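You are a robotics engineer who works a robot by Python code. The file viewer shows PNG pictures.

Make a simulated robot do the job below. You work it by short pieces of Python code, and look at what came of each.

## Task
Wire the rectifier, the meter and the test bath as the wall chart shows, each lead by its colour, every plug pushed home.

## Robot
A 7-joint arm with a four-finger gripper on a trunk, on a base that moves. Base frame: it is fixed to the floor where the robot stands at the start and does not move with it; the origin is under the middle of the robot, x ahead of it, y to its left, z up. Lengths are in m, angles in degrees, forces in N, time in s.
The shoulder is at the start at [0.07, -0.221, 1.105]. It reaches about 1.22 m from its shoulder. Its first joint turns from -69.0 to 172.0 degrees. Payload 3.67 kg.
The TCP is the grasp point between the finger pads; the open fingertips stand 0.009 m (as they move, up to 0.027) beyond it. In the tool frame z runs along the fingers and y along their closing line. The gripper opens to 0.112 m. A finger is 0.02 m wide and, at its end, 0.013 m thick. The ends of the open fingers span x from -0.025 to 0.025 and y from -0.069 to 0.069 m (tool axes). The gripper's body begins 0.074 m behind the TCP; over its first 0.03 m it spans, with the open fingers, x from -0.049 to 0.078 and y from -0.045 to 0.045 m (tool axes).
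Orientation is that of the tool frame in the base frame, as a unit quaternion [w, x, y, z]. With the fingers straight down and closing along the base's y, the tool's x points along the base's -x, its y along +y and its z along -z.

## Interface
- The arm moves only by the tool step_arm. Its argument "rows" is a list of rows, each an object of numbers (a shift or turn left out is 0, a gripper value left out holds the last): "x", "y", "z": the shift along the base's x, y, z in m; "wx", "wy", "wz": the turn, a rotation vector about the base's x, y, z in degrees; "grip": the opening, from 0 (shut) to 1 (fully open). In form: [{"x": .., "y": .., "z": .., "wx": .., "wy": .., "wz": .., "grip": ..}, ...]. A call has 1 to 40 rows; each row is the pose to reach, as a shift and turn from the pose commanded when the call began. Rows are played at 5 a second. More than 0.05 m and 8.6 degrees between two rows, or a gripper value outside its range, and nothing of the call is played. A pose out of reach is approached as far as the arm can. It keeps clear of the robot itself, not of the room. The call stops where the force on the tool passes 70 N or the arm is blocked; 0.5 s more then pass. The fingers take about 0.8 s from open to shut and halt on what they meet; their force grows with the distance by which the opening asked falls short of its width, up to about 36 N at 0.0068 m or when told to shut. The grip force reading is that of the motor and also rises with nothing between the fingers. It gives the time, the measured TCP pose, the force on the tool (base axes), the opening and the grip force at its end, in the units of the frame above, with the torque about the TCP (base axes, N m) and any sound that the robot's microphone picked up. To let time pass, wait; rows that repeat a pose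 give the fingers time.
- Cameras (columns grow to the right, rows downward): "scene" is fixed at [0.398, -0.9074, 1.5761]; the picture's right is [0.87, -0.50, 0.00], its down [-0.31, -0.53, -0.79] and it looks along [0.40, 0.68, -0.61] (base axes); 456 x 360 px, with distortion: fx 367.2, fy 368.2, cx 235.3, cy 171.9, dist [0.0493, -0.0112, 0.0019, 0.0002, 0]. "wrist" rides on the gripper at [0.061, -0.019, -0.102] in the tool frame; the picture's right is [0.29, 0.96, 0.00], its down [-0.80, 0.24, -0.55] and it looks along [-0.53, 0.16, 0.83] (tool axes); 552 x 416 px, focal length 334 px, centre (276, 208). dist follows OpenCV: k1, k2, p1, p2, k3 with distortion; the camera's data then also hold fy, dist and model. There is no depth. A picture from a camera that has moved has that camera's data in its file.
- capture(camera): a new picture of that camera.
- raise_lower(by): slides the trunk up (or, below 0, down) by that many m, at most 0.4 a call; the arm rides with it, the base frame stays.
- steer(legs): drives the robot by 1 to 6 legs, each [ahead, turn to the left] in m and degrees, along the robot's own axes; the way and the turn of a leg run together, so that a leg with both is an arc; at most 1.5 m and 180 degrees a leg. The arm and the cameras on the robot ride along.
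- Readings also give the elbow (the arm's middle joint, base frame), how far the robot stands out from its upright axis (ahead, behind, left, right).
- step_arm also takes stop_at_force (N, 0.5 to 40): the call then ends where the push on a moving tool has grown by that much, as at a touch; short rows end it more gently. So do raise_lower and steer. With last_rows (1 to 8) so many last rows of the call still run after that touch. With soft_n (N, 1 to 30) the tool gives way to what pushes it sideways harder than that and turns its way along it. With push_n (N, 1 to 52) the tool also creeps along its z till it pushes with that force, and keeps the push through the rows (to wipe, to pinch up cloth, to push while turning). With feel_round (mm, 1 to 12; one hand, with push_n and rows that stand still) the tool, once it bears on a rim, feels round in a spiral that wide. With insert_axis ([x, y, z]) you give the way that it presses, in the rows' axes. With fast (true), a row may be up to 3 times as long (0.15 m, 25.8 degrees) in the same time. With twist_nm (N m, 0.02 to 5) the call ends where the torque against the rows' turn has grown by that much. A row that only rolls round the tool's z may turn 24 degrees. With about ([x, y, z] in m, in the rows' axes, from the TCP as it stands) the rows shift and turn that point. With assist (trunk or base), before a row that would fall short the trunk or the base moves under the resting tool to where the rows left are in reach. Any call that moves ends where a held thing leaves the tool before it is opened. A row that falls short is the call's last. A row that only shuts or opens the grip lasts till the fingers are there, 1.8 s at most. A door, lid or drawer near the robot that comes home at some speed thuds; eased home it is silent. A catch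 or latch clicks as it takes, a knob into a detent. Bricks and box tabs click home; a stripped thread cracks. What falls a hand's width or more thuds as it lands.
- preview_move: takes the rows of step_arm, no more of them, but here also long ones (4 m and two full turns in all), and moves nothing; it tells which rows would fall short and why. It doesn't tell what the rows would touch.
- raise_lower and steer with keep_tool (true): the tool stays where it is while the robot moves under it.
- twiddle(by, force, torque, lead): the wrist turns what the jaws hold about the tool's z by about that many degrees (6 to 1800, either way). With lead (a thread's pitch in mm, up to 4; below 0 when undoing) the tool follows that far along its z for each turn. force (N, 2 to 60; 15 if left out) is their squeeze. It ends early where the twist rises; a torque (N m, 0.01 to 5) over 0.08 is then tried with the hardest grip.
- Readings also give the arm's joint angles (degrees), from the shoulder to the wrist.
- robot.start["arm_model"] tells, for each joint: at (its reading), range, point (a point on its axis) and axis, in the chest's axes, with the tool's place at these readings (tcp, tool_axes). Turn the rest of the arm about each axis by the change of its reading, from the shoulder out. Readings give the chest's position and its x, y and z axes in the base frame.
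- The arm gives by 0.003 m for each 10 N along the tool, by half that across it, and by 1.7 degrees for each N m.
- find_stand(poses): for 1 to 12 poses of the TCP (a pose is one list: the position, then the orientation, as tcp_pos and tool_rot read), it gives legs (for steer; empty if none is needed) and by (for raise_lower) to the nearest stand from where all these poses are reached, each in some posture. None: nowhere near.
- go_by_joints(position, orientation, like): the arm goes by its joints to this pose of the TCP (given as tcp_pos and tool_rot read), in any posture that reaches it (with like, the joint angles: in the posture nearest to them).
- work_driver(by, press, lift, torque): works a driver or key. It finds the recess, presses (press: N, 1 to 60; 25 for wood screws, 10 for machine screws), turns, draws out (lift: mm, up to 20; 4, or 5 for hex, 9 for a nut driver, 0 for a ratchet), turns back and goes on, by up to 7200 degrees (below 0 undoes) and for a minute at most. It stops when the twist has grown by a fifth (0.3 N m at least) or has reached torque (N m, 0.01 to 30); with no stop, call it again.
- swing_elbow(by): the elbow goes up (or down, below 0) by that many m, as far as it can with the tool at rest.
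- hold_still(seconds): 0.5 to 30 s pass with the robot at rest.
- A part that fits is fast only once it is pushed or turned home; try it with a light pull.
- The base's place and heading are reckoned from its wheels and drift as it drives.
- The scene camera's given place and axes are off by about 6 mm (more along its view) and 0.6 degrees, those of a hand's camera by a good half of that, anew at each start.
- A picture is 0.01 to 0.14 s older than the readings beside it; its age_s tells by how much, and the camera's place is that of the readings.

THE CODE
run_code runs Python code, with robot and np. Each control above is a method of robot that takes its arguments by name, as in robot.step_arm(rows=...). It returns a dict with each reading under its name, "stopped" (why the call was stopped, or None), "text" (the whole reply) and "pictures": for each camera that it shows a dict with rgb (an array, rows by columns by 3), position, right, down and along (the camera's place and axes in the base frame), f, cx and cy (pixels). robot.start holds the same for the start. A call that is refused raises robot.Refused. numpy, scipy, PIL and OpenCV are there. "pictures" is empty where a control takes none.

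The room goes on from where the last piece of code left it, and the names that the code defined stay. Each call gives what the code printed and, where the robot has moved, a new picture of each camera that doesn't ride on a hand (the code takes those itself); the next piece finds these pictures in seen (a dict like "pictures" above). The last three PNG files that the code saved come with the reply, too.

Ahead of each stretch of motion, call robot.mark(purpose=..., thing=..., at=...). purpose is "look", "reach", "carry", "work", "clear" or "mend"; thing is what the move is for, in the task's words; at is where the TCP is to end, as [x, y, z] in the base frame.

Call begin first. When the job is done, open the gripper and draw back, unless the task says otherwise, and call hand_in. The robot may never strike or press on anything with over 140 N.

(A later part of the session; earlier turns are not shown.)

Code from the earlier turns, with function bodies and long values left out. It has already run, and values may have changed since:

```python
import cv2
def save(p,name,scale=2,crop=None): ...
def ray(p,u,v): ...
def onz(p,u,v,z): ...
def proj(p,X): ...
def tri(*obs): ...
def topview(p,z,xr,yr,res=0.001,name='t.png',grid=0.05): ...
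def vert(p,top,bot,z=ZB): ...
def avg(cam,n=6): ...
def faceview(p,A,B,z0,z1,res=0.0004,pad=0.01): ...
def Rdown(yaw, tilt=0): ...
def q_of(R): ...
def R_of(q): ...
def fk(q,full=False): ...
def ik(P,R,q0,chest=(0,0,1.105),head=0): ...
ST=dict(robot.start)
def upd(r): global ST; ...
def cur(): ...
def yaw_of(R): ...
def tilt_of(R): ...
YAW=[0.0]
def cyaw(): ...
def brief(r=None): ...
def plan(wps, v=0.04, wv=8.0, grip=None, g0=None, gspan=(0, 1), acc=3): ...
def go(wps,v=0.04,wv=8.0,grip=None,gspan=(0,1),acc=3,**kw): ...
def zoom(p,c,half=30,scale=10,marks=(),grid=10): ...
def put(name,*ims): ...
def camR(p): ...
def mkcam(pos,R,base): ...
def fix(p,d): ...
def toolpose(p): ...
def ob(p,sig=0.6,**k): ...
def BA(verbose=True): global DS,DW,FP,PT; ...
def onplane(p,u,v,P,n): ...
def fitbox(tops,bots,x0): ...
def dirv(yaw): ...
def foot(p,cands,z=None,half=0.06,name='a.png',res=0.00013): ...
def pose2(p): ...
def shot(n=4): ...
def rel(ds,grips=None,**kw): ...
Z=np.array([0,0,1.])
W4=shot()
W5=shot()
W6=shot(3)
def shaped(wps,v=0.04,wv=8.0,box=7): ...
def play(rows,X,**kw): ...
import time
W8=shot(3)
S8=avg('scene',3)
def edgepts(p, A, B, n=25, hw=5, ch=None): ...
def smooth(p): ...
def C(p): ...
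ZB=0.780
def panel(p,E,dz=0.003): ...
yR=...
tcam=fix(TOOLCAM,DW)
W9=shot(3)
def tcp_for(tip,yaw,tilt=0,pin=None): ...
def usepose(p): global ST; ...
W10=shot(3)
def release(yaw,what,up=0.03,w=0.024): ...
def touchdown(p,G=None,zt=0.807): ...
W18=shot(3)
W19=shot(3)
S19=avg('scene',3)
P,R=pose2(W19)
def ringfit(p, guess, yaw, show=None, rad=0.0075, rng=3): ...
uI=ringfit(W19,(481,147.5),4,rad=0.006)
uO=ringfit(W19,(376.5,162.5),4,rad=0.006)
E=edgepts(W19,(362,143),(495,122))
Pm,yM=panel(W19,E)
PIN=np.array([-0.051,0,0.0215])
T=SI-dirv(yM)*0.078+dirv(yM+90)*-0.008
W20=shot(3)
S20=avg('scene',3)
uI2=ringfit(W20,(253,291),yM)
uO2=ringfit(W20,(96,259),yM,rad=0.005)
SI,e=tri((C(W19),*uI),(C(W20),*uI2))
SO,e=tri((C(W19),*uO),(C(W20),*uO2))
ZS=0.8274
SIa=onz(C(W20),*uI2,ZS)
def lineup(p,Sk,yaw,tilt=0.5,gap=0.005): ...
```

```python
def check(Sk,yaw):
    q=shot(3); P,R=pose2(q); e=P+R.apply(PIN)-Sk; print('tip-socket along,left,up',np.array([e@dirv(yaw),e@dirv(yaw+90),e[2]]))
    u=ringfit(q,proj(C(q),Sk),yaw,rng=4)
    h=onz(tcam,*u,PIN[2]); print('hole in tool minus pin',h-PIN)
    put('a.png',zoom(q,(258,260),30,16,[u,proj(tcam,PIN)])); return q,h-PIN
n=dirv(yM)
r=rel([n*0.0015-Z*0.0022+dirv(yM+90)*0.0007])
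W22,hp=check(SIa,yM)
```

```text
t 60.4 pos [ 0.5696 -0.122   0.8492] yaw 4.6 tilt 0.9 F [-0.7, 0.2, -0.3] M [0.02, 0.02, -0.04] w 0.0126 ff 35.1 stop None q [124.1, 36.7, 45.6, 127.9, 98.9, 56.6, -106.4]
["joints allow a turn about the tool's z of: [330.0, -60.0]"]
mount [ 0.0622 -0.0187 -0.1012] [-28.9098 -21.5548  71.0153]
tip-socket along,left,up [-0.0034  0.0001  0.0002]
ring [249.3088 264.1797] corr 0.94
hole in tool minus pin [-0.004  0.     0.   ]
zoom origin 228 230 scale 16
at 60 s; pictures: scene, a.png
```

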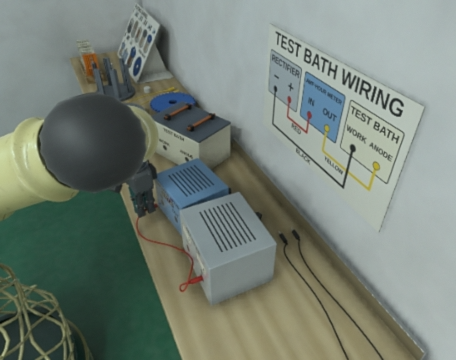

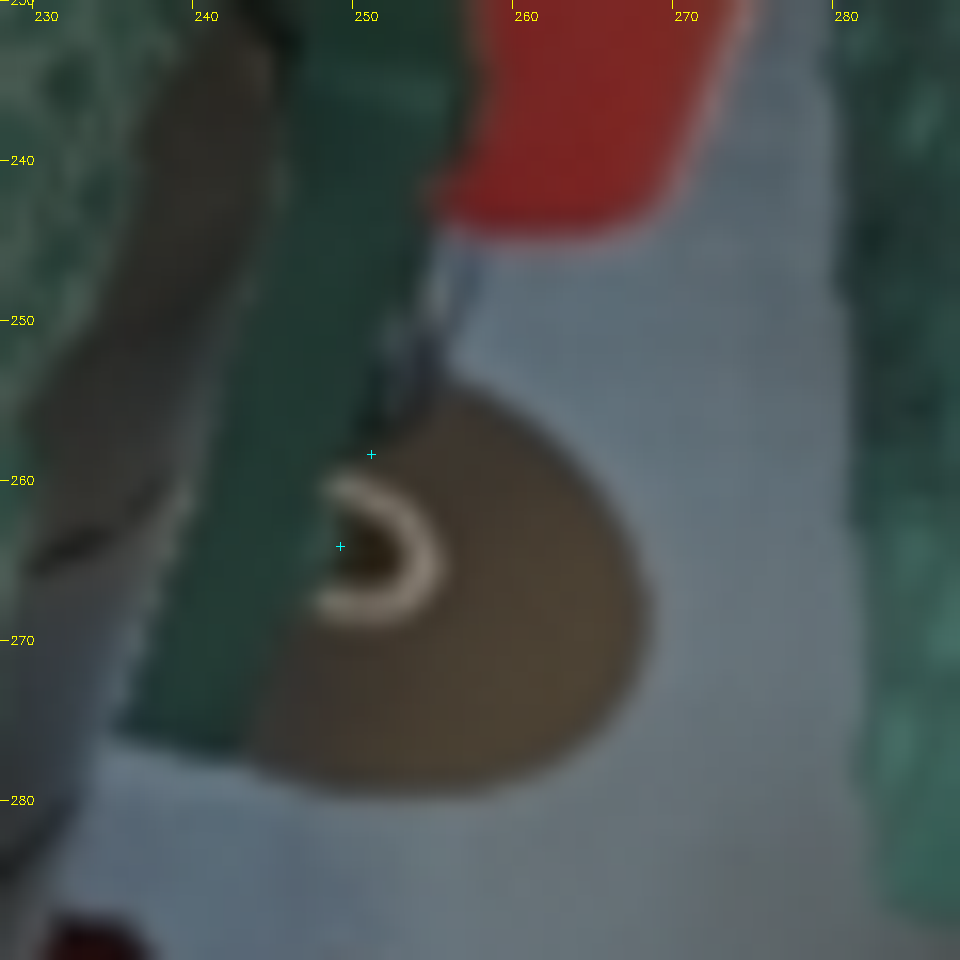

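```python
def push(Sk,yaw,what,gap=0.005,F=14):
    n=dirv(yaw); H=tcp_for(Sk+n*0.014,yaw,0.5)
    robot.mark(purpose='work',thing=what,at=list(map(float,H)))
    r=rel([n*d for d in np.arange(0.002,gap+0.0215,0.002)],stop_at_force=F)
    q=shot(3); P,R=pose2(q); e=P+R.apply(PIN)-Sk; print('tip-socket along,left,up',np.array([e@n,e@dirv(yaw+90),e[2]]))
    put('a.png',zoom(q,(262,240),30,16,[proj(C(q),Sk),proj(tcam,PIN+[0.014,0,0])])); return q
W23=push(SIa,yM,'red plug into the meter IN',0.004)
```

```text
t 63.5 pos [ 0.5898 -0.12    0.849 ] yaw 4.5 tilt 0.3 F [-3.5, -1.8, 0.6] M [-0.03, -0.01, -0.04] w 0.0126 ff 35.7 stop stopped in row 12: the force on the tool changed by as much as was asked; the commanded pose now lies on the row's line, as far along as the tool got q [123.3, 36.0, 46.2, 125.0, 100.8, 57.2, -108.8]
["joints allow a turn about the tool's z of: [330.0, -60.0]", 'heard: snap', "stopped in row 12: the force on the tool changed by as much as was asked; the commanded pose now lies on the row's line, as far along as the tool got"]
mount [ 0.0634 -0.0188 -0.103 ] [-28.9779 -21.5804  71.1008]
tip-socket along,left,up [0.0161 0.0003 0.0005]
zoom origin 232 210 scale 16
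at 64 s; pictures: scene, a.png
```

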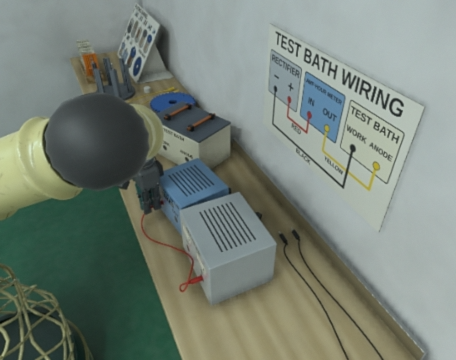

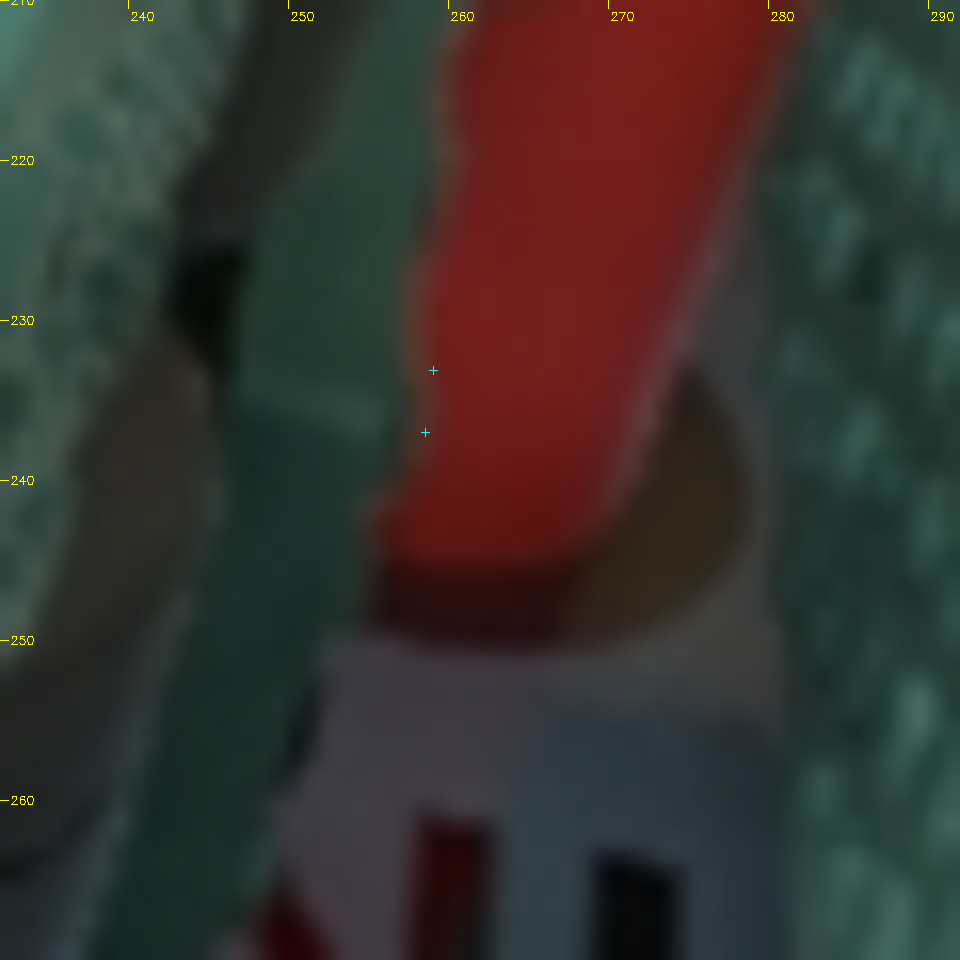

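```python
def tug(q0,yaw,what):
    n=dirv(yaw); P,_=cur(); f=-np.array(ST['force'])@n
    d=float(np.clip((f+2.6)/4400,0.0007,0.002))
    robot.mark(purpose='work',thing=what+', light pull',at=list(map(float,P)))
    r=rel([-n*d*k for k in (0.5,1,1,1,1)])
    q=shot(3); put('a.png',zoom(q0,(262,243),24,14),zoom(q,(262,243),24,14))
    diff=np.abs(q['rgb'][240:265,256:280].astype(float)-q0['rgb'][240:265,256:280]).mean()
    F=np.array(r['mean force'])@n; print('pull',F,'picture change',diff); return F,diff
F,df=tug(W23,yM,'red plug in the meter IN')
if F>1.2 and df<3:
    r=release(yM,'red plug in the meter IN'); W24=shot(3); save(W24,'b.png',2)
put('c.png',zoom(W6,(525,228),27,14),zoom(S8,(168,92),27,14))
```

```text
t 64.6 pos [ 0.5897 -0.12    0.8487] yaw 4.4 tilt 0.9 F [1.2, -1.4, 3.0] M [-0.04, -0.13, -0.06] w 0.0126 ff 35.5 stop None q [123.4, 36.1, 46.1, 125.2, 100.4, 57.0, -108.5]
['mean force: [1.38, -1.25, 2.46]', "joints allow a turn about the tool's z of: [330.0, -60.0]"]
mount [ 0.0623 -0.0176 -0.1035] [-28.7157 -21.3888  71.0349]
zoom origin 238 219 scale 14
zoom origin 238 219 scale 14
pull 1.2811761196101885 picture change 2.411111111111111
t 66.2 pos [ 0.58   -0.1209  0.8776] yaw 4.4 tilt 0.8 F [-0.6, 0.7, -0.7] M [0.0, 0.05, 0.01] w 0.024 ff 0.1 stop None q [126.0, 37.2, 47.2, 126.5, 102.9, 58.9, -109.2]
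["joints allow a turn about the tool's z of: [330.0, -60.0]"]
mount [ 0.0622 -0.0187 -0.1035] [-29.0999 -21.431   71.1009]
zoom origin 498 201 scale 14
zoom origin 141 65 scale 14
at 66 s; pictures: scene, a.png, b.png, c.png
```

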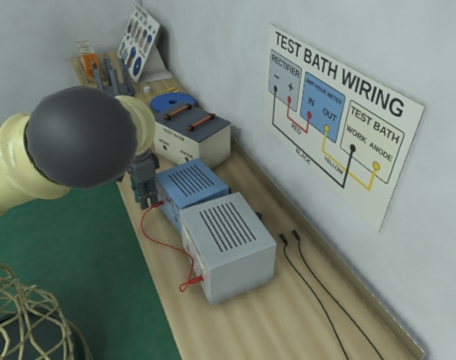

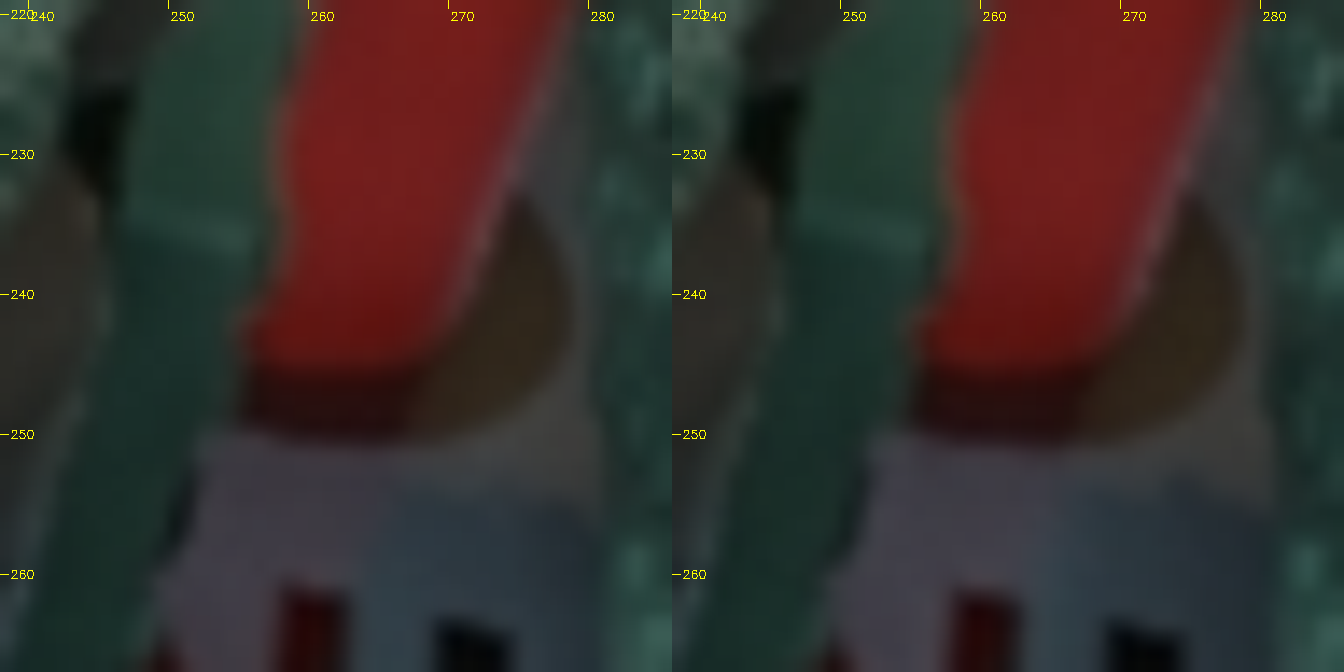

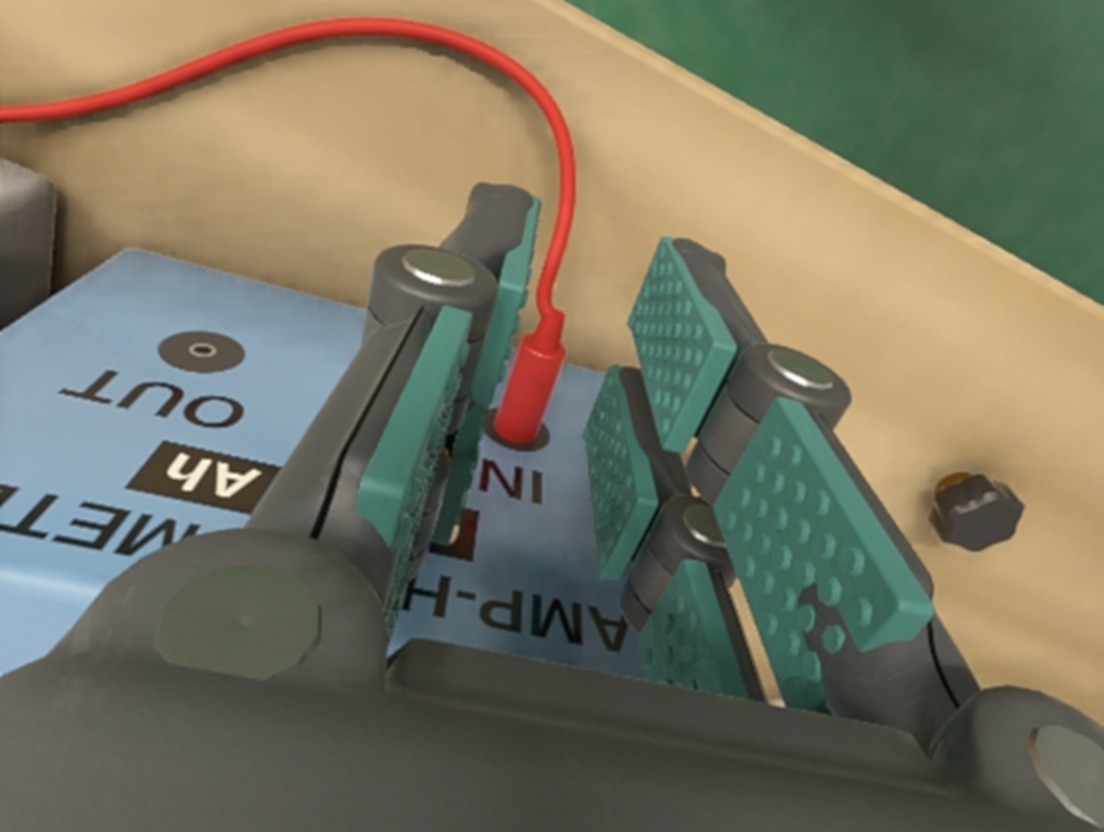

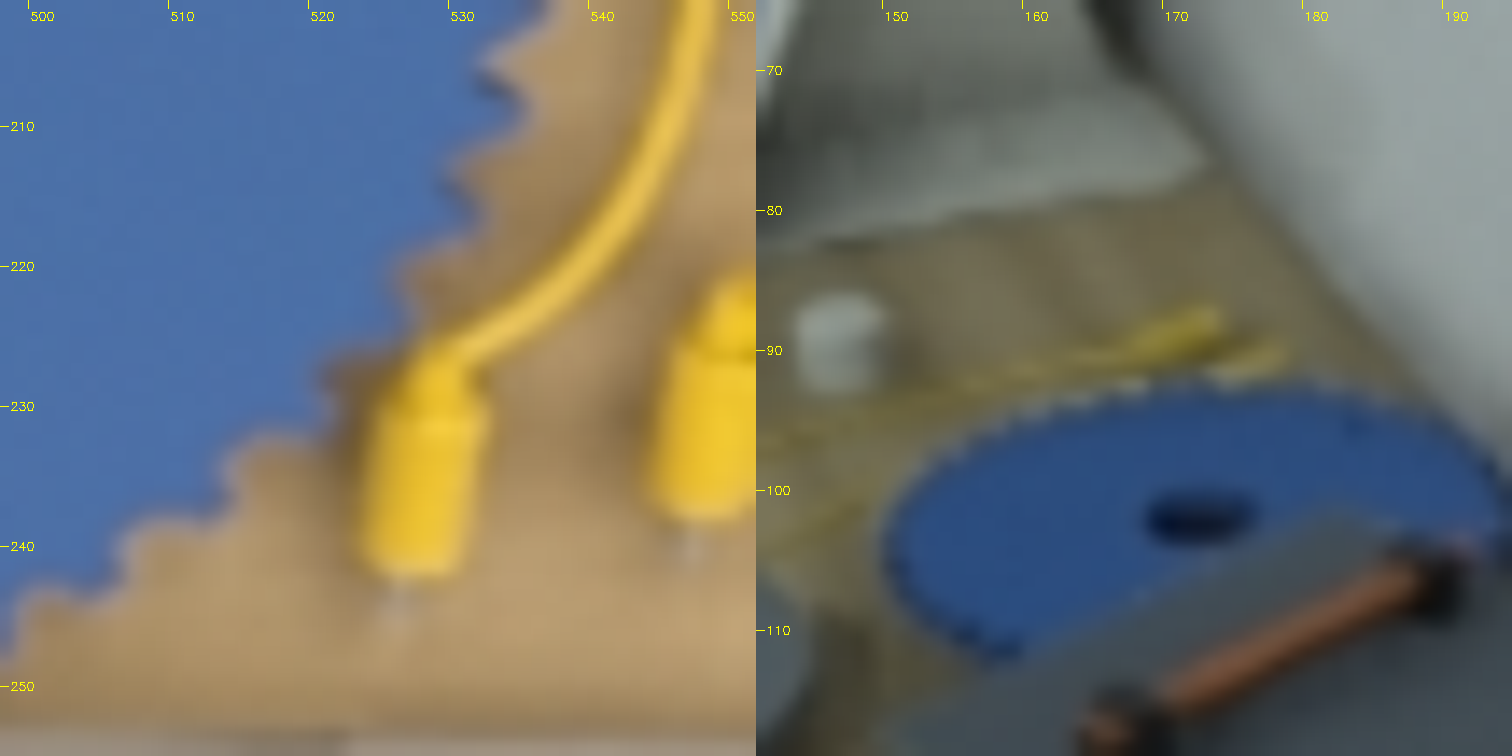

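```python
YT=onz(C(W6),547,241.6,ZB+.006); YL=onz(C(W6),550.7,220.8,ZB+.006); print(YT,YL,np.degrees(np.arctan2(*(YT-YL)[1::-1])))
print('wall',onz(C(W6),545,253,ZB),onz(C(W6),505,253,ZB))
usepose(W24)
robot.mark(purpose='reach',thing='yellow lead, first plug',at=[0.958,0.647,0.808])
r=go([[0.575,-0.125,0.97,-12],[0.62,-0.15,1.06,-38]])
r=upd(robot.steer(legs=[[0.16,55]])); YAW[0]+=55; print(r['text'])
W25=shot(3); save(W25,'a.png',2.5)
topview(C(W25),ZB+.005,(0.6,1.08),(0.2,0.85),0.0006,'b.png')
```

```text
[1.0062 0.6578 0.786 ] [0.9527 0.6441 0.786 ] 14.297048381661225
wall [1.0434 0.672  0.78  ] [1.0384 0.5872 0.78  ]
t 68.2 pos [ 0.621  -0.1507  1.0605] yaw -37.7 tilt -0.3 F [0.6, -0.1, -1.0] M [0.02, 0.01, -0.02] w 0.024 ff 0.0 stop None q [140.6, 39.4, 49.4, 117.4, 122.7, 71.7, -83.6]
time_s: 71.2
tcp_pos: [0.6261, 0.4797, 1.0609]
tool_rot: [-0.001, -0.139, 0.99, 0.001]
force: [-0.4, 0.7, 0.4]
moment: [-0.02, -0.01, -0.01]
gripper_width: 0.024
finger_force: 0.1
joint angles: [140.6, 39.4, 49.4, 117.6, 122.6, 71.7, -83.5]
elbow: [0.774, 0.0419, 1.4124]
trunk travel left (down, up): [-0.553, 0.287]
robot x, y, heading: [0.1383, 0.0697, 53.8]
stands out: [0.681, 0.28, 0.3, 0.625]
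chest position: [0.1373, 0.072, 1.1049]
chest axes: [[0.5942, 0.8043, -0.0004], [-0.8043, 0.5942, 0.0002], [0.0004, 0.0002, 1.0]]
mount [ 0.0618 -0.0187 -0.1025] [-28.8505 -21.5782  70.891 ]
at 71 s; pictures: scene, a.png, b.png
```

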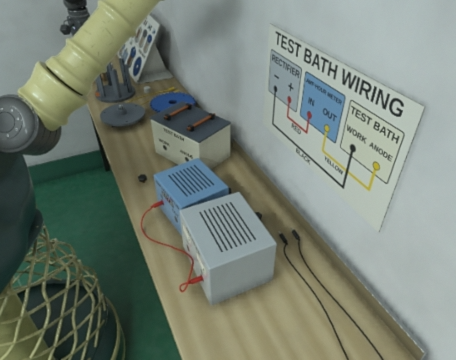

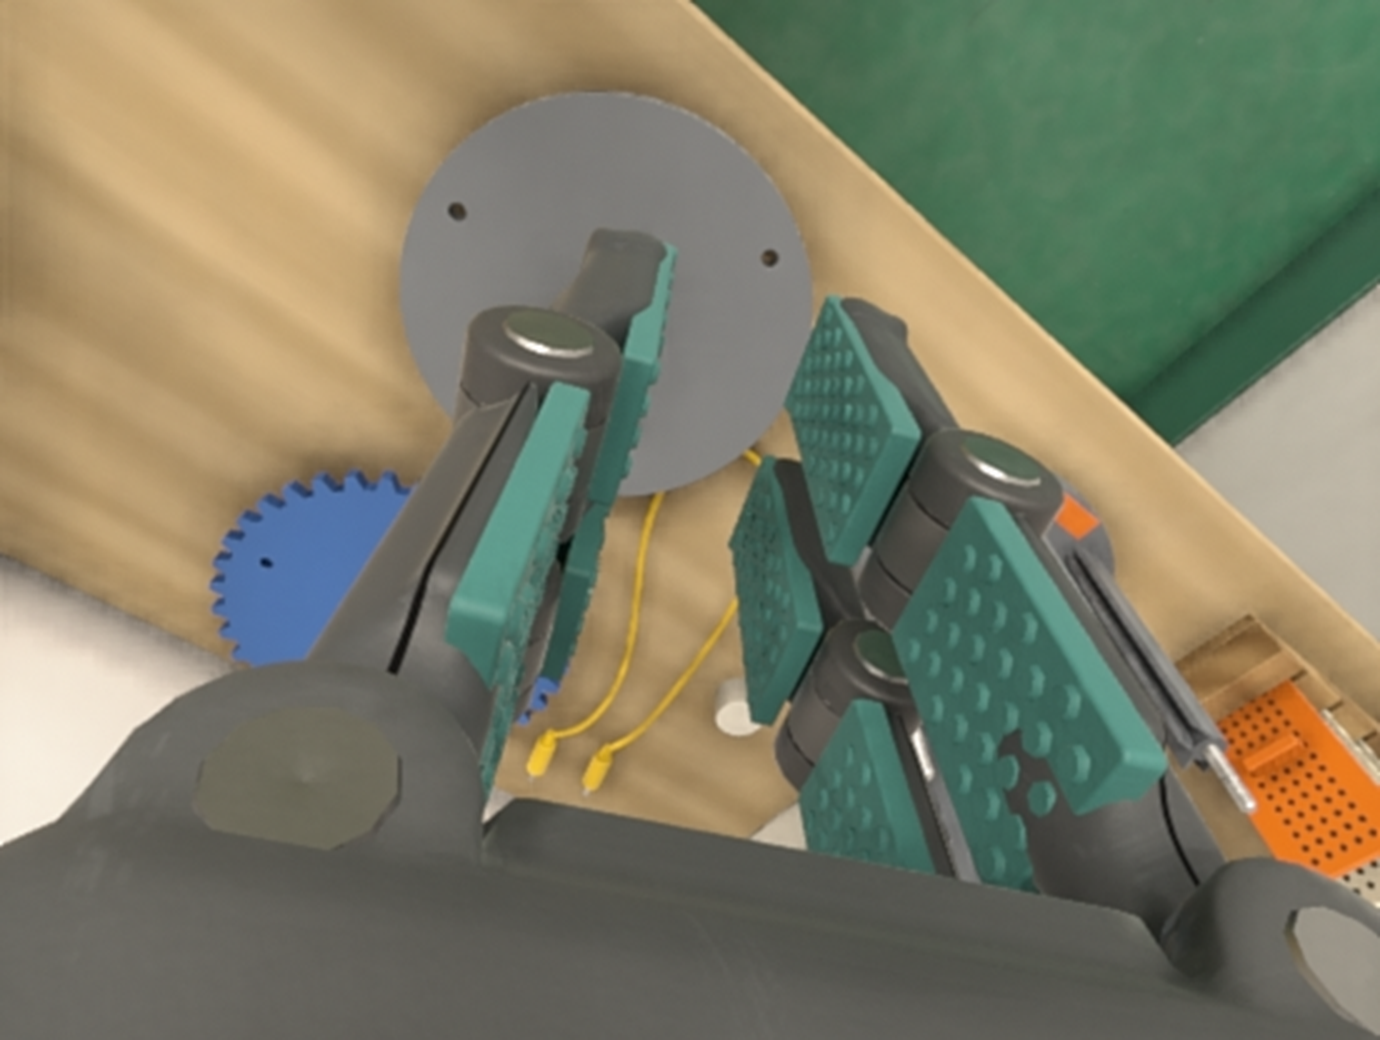

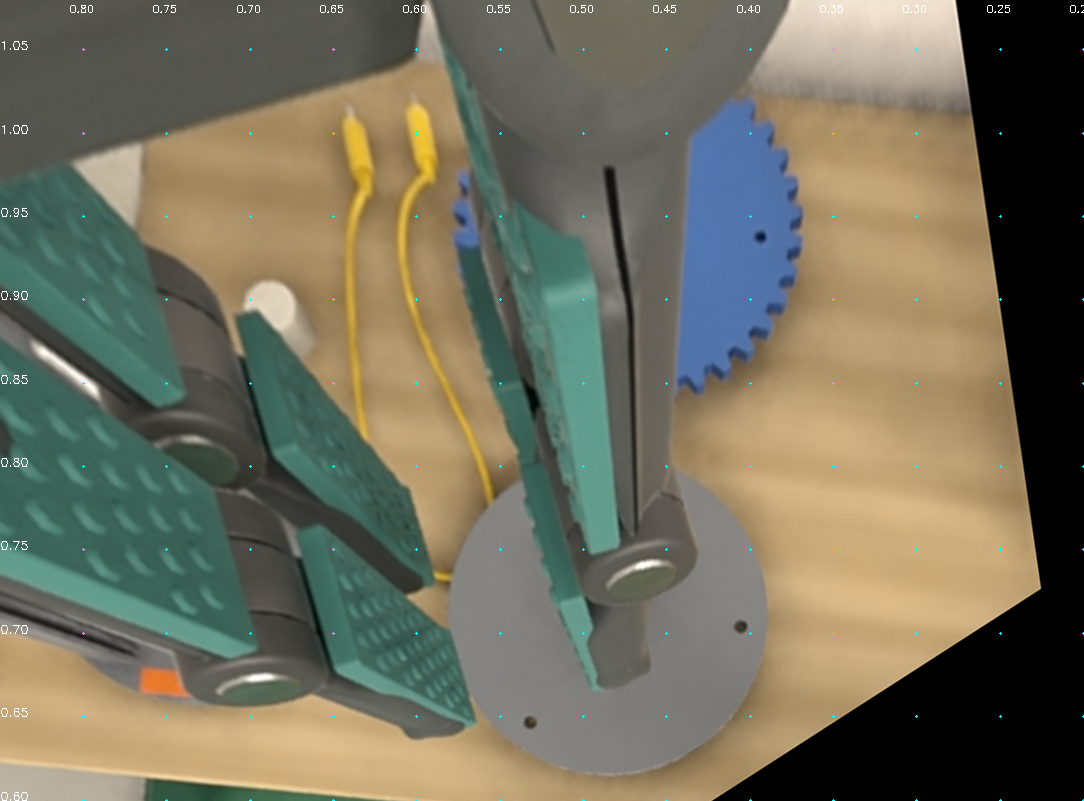

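```python
usepose(W25)
wp=[[0.88,0.59,0.98,13],[0.964,0.632,0.845,11.5]]
rows,X=plan(wp); print(robot.preview_move(rows=rows)['text'])
robot.mark(purpose='reach',thing='yellow lead, first plug',at=[0.969,0.631,0.808])
r=go(wp)
W26=shot(3); save(W26,'b.png',2)
G=np.array([1.017,0.640,0])-dirv(11.5)*0.048
foot(C(W26),[(G,11.5,0.022)],z=ZB+0.006,half=0.09,res=0.00018)
```

```text
every row is in reach
t 74.5 pos [0.9642 0.632  0.8457] yaw 11.8 tilt 0.0 F [-0.1, 0.2, 0.9] M [-0.01, 0.01, 0.0] w 0.024 ff 0.0 stop None q [108.6, 31.4, 46.6, 65.4, 120.2, 68.5, -116.2]
mount [ 0.0623 -0.0184 -0.102 ] [-28.66   -21.5044  71.1095]
at 74 s; pictures: scene, b.png, a.png
```

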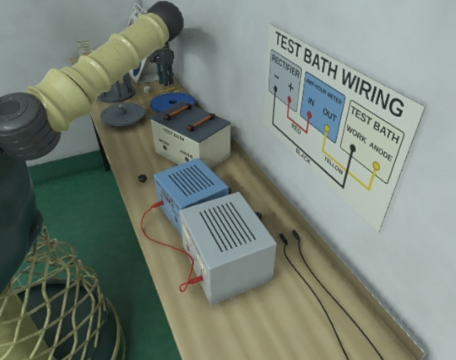

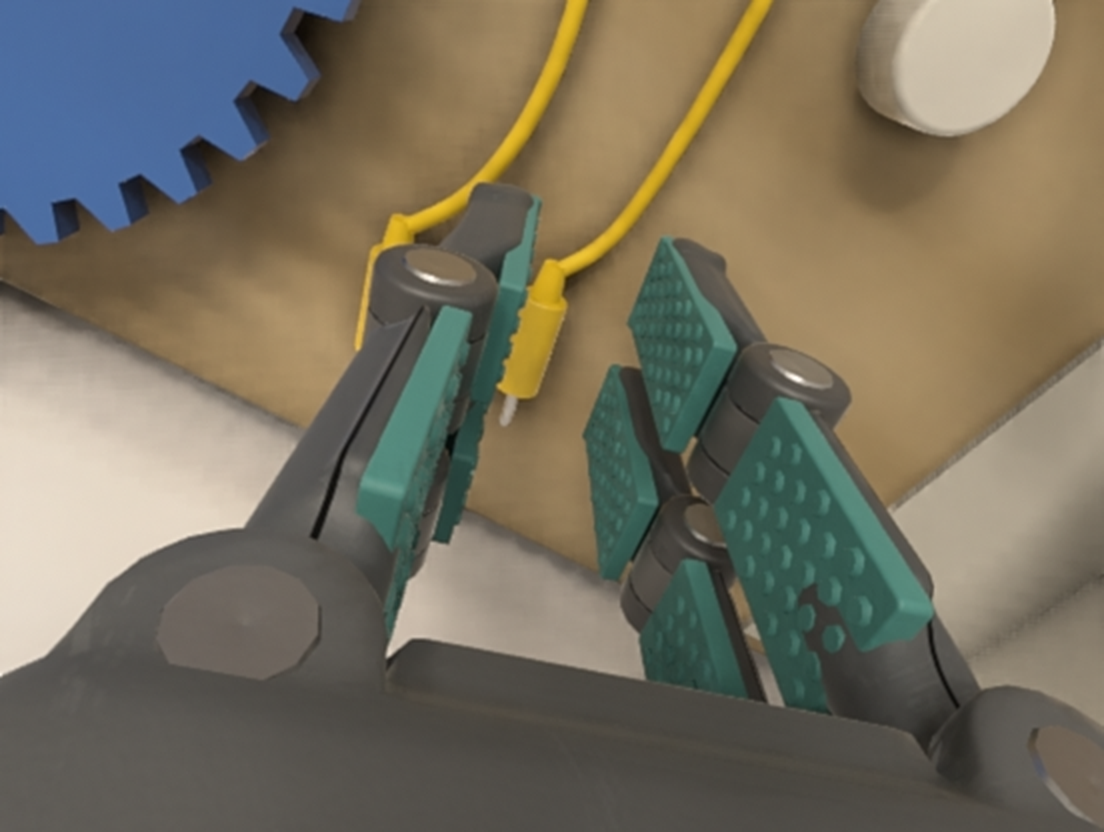

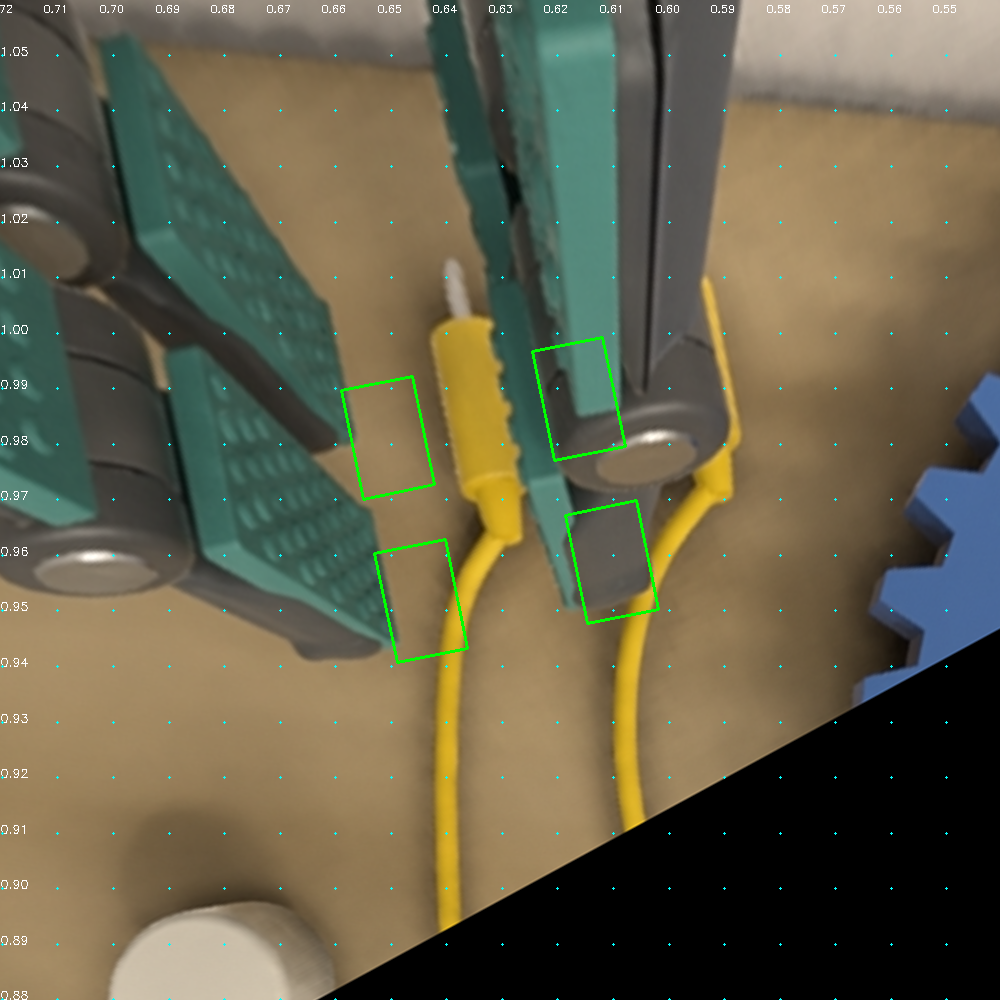

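```python
def touchdown(p,G,dyaw=0,zt=0.807,grip=None):
    P,_=pose2(p); d=np.array([G[0]-P[0],G[1]-P[1],0])
    zs=list(np.arange(P[2]-0.005,zt+0.003,-0.005))+list(np.arange(zt+0.002,zt-0.0051,-0.001)); m=max(1,len(zs)-10); rows=[]
    for i,z in enumerate(zs):
        k=min(1,(i+1)/m); rows.append(dict(x=float(d[0]*k),y=float(d[1]*k),z=float(z-P[2]),wz=float(dyaw*k)))
    if grip is not None: rows[0]['grip']=grip
    r=upd(robot.step_arm(rows=rows,stop_at_force=3)); brief(r); return r
def closeon(d,dyaw,w0):
    rows=[dict(x=float(d[0]*k),y=float(d[1]*k),z=0.0008,wz=float(dyaw*k),grip=float(w/0.112)) for k,w in ((0.5,(w0+0.017)/2),(1,0.017),(1,0),(1,0))]
    r=upd(robot.step_arm(rows=rows)); brief(r); return r
G=np.array([1.0138,0.639,0])-dirv(11)*0.046; L=G+dirv(101)*0.003
r=touchdown(W26,L,7-yaw_of(pose2(W26)[1]))
W27=shot(2); save(W27,'b.png',2)
if r['stopped'] and pose2(W27)[0][2]<0.809:
    r=closeon(G-L,4,0.024)
    W28=shot(3); put('a.png',zoom(W5,(272,205),56,7),zoom(W28,(272,205),56,7))
```

```text
t 77.0 pos [0.9681 0.634  0.8086] yaw 6.7 tilt -0.3 F [-1.4, 0.3, 2.4] M [-0.06, 0.07, -0.06] w 0.024 ff 0.1 stop stopped in row 10: the force on the tool changed by as much as was asked; the commanded pose now lies on the row's line, as far along as the tool got q [105.9, 30.8, 46.3, 63.8, 120.4, 66.4, -112.0]
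mount [ 0.0616 -0.0195 -0.1038] [-29.0993 -21.4701  71.1229]
at 77 s; pictures: scene, b.png
```

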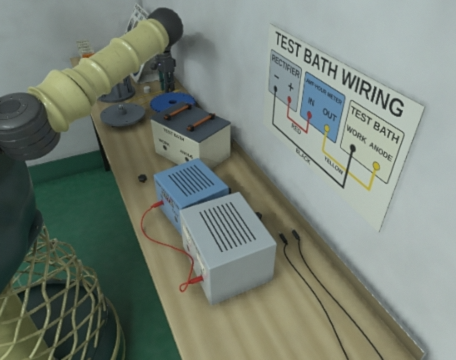

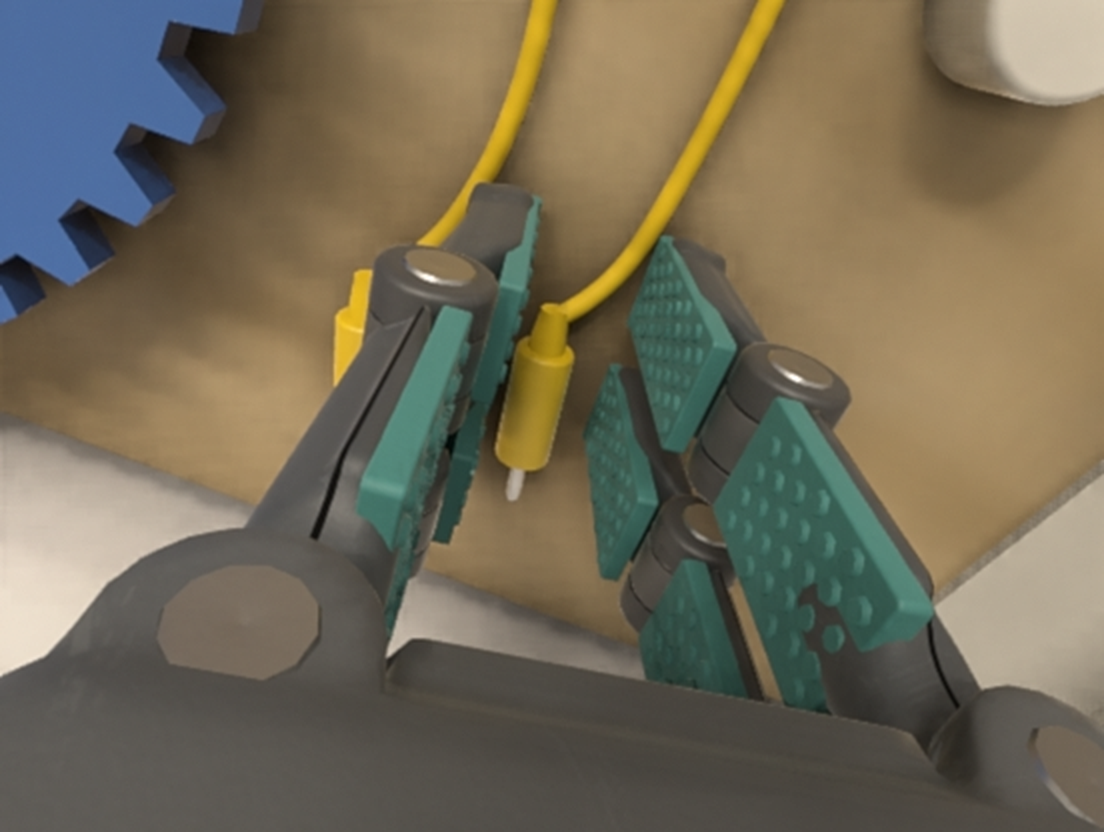

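```python
def toolview(p,z=0.021,res=0.0001,xr=(-0.06,0.04),yr=(-0.035,0.025)):
    xs=np.arange(xr[0],xr[1],res); ys=np.arange(yr[1],yr[0],-res)
    X,Y=np.meshgrid(xs,ys,indexing='ij'); uv=proj(tcam,np.stack([X.ravel(),Y.ravel(),np.full(X.size,z)],1)).reshape(X.shape+(2,)).astype(np.float32)
    im=np.ascontiguousarray(cv2.remap(p['rgb'],uv[...,0]-.5,uv[...,1]-.5,cv2.INTER_CUBIC))
    for x in np.arange(xr[0],xr[1],0.005):
        r_=int(round((x-xr[0])/res)); cv2.circle(im,(int(yr[1]/res),r_),1,(0,0,255),-1); cv2.putText(im,'%d'%round(x*1000),(0,r_+4),0,0.4,(255,255,255),1)
    return im
put('a.png',toolview(W4),toolview(W27))
q=ST['joint angles']; print(fk(q)[0][2]+ST['chest position'][2], fk([109.3,-11.0,55.4,77.0,121.4,60.1,24.9])[0][2]+1.1047, fk([123.5,65.3,30.1,75.4,111.9,66.8,-116.9])[0][2]+1.1047, ST['chest axes'])
```

```text
0.8096100483974047 0.8071446307610846 0.8082388899819426 [[0.5943, 0.8043, -0.0001], [-0.8043, 0.5943, 0.0004], [0.0004, -0.0001, 1.0]]
at 77 s; pictures: a.png
```

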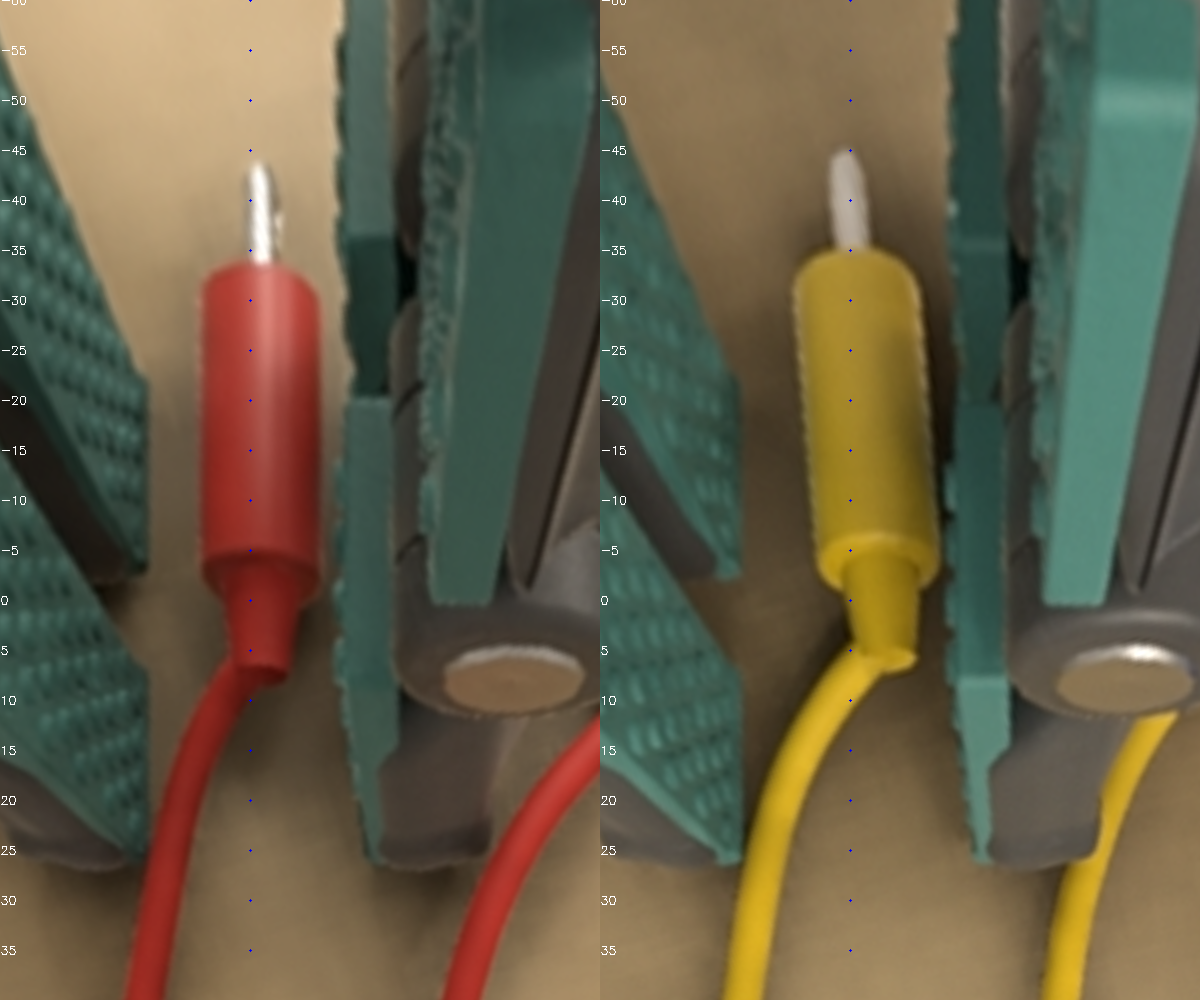

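```python
r=closeon(dirv(7+90)*-0.003-dirv(7)*0.0005,4.5,0.024)
W28=shot(3); put('a.png',toolview(W5),toolview(W28))
```

```text
t 78.6 pos [0.968  0.6312 0.8101] yaw 11.2 tilt 0.4 F [-0.2, -0.2, 1.7] M [0.04, -0.02, 0.02] w 0.0123 ff 35.5 stop None q [106.1, 31.5, 46.6, 64.9, 119.1, 66.1, -115.9]
mount [ 0.06   -0.0203 -0.101 ] [-28.9124 -21.3284  71.0435]
at 79 s; pictures: scene, a.png
```

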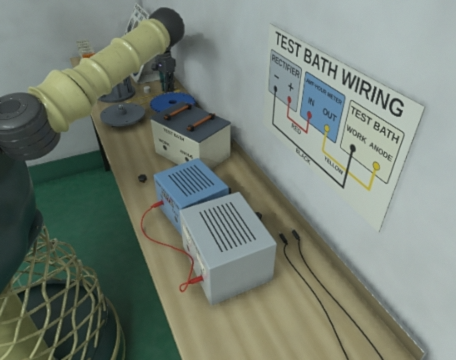

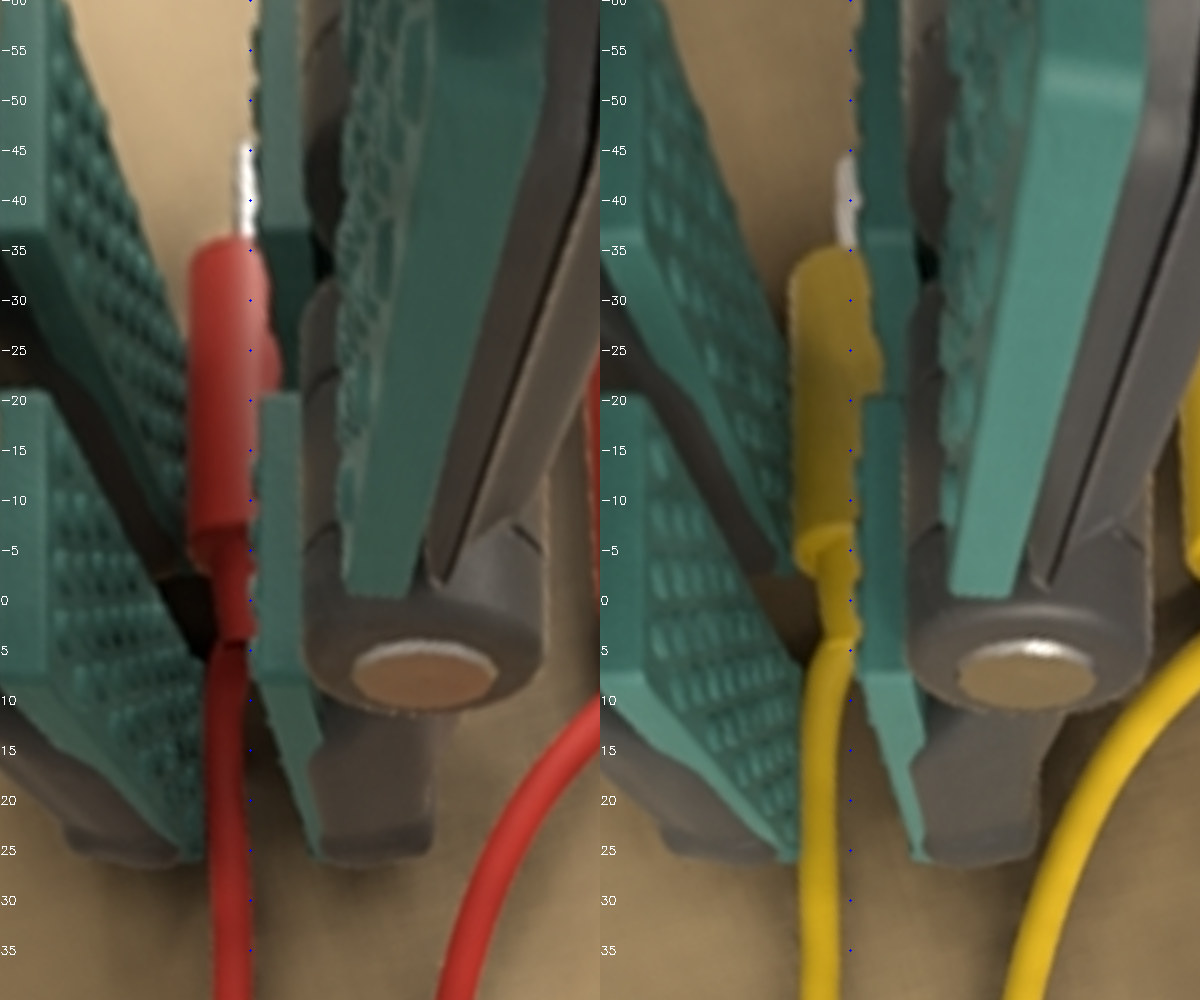

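```python
usepose(W28)
robot.mark(purpose='carry',thing='yellow lead, first plug, to the test bath ANODE',at=[0.73,0.012,0.849])
r=go([[0.92,0.618,0.95,8]])
r=upd(robot.raise_lower(by=0.27)); brief(r)
W29=shot(2); save(W29,'b.png',2); S29=avg('scene',2); save(S29,'c.png',6,(70,0,230,160)); put('a.png',toolview(W5),toolview(W29))
```

```text
t 80.1 pos [0.9197 0.6199 0.9515] yaw 8.0 tilt -0.2 F [0.0, 0.3, -0.5] M [0.0, -0.01, 0.01] w 0.0123 ff 35.3 stop None q [118.1, 33.3, 46.8, 73.9, 121.2, 73.2, -107.7]
t 84.0 pos [0.9205 0.6206 1.2202] yaw 8.0 tilt -0.2 F [0.4, 0.4, 0.3] M [0.0, -0.02, -0.01] w 0.0123 ff 35.3 stop None q [118.0, 33.4, 46.9, 73.9, 121.1, 73.3, -107.7]
mount [ 0.0612 -0.0213 -0.1025] [-28.907  -21.298   70.9612]
at 84 s; pictures: scene, b.png, c.png, a.png
```

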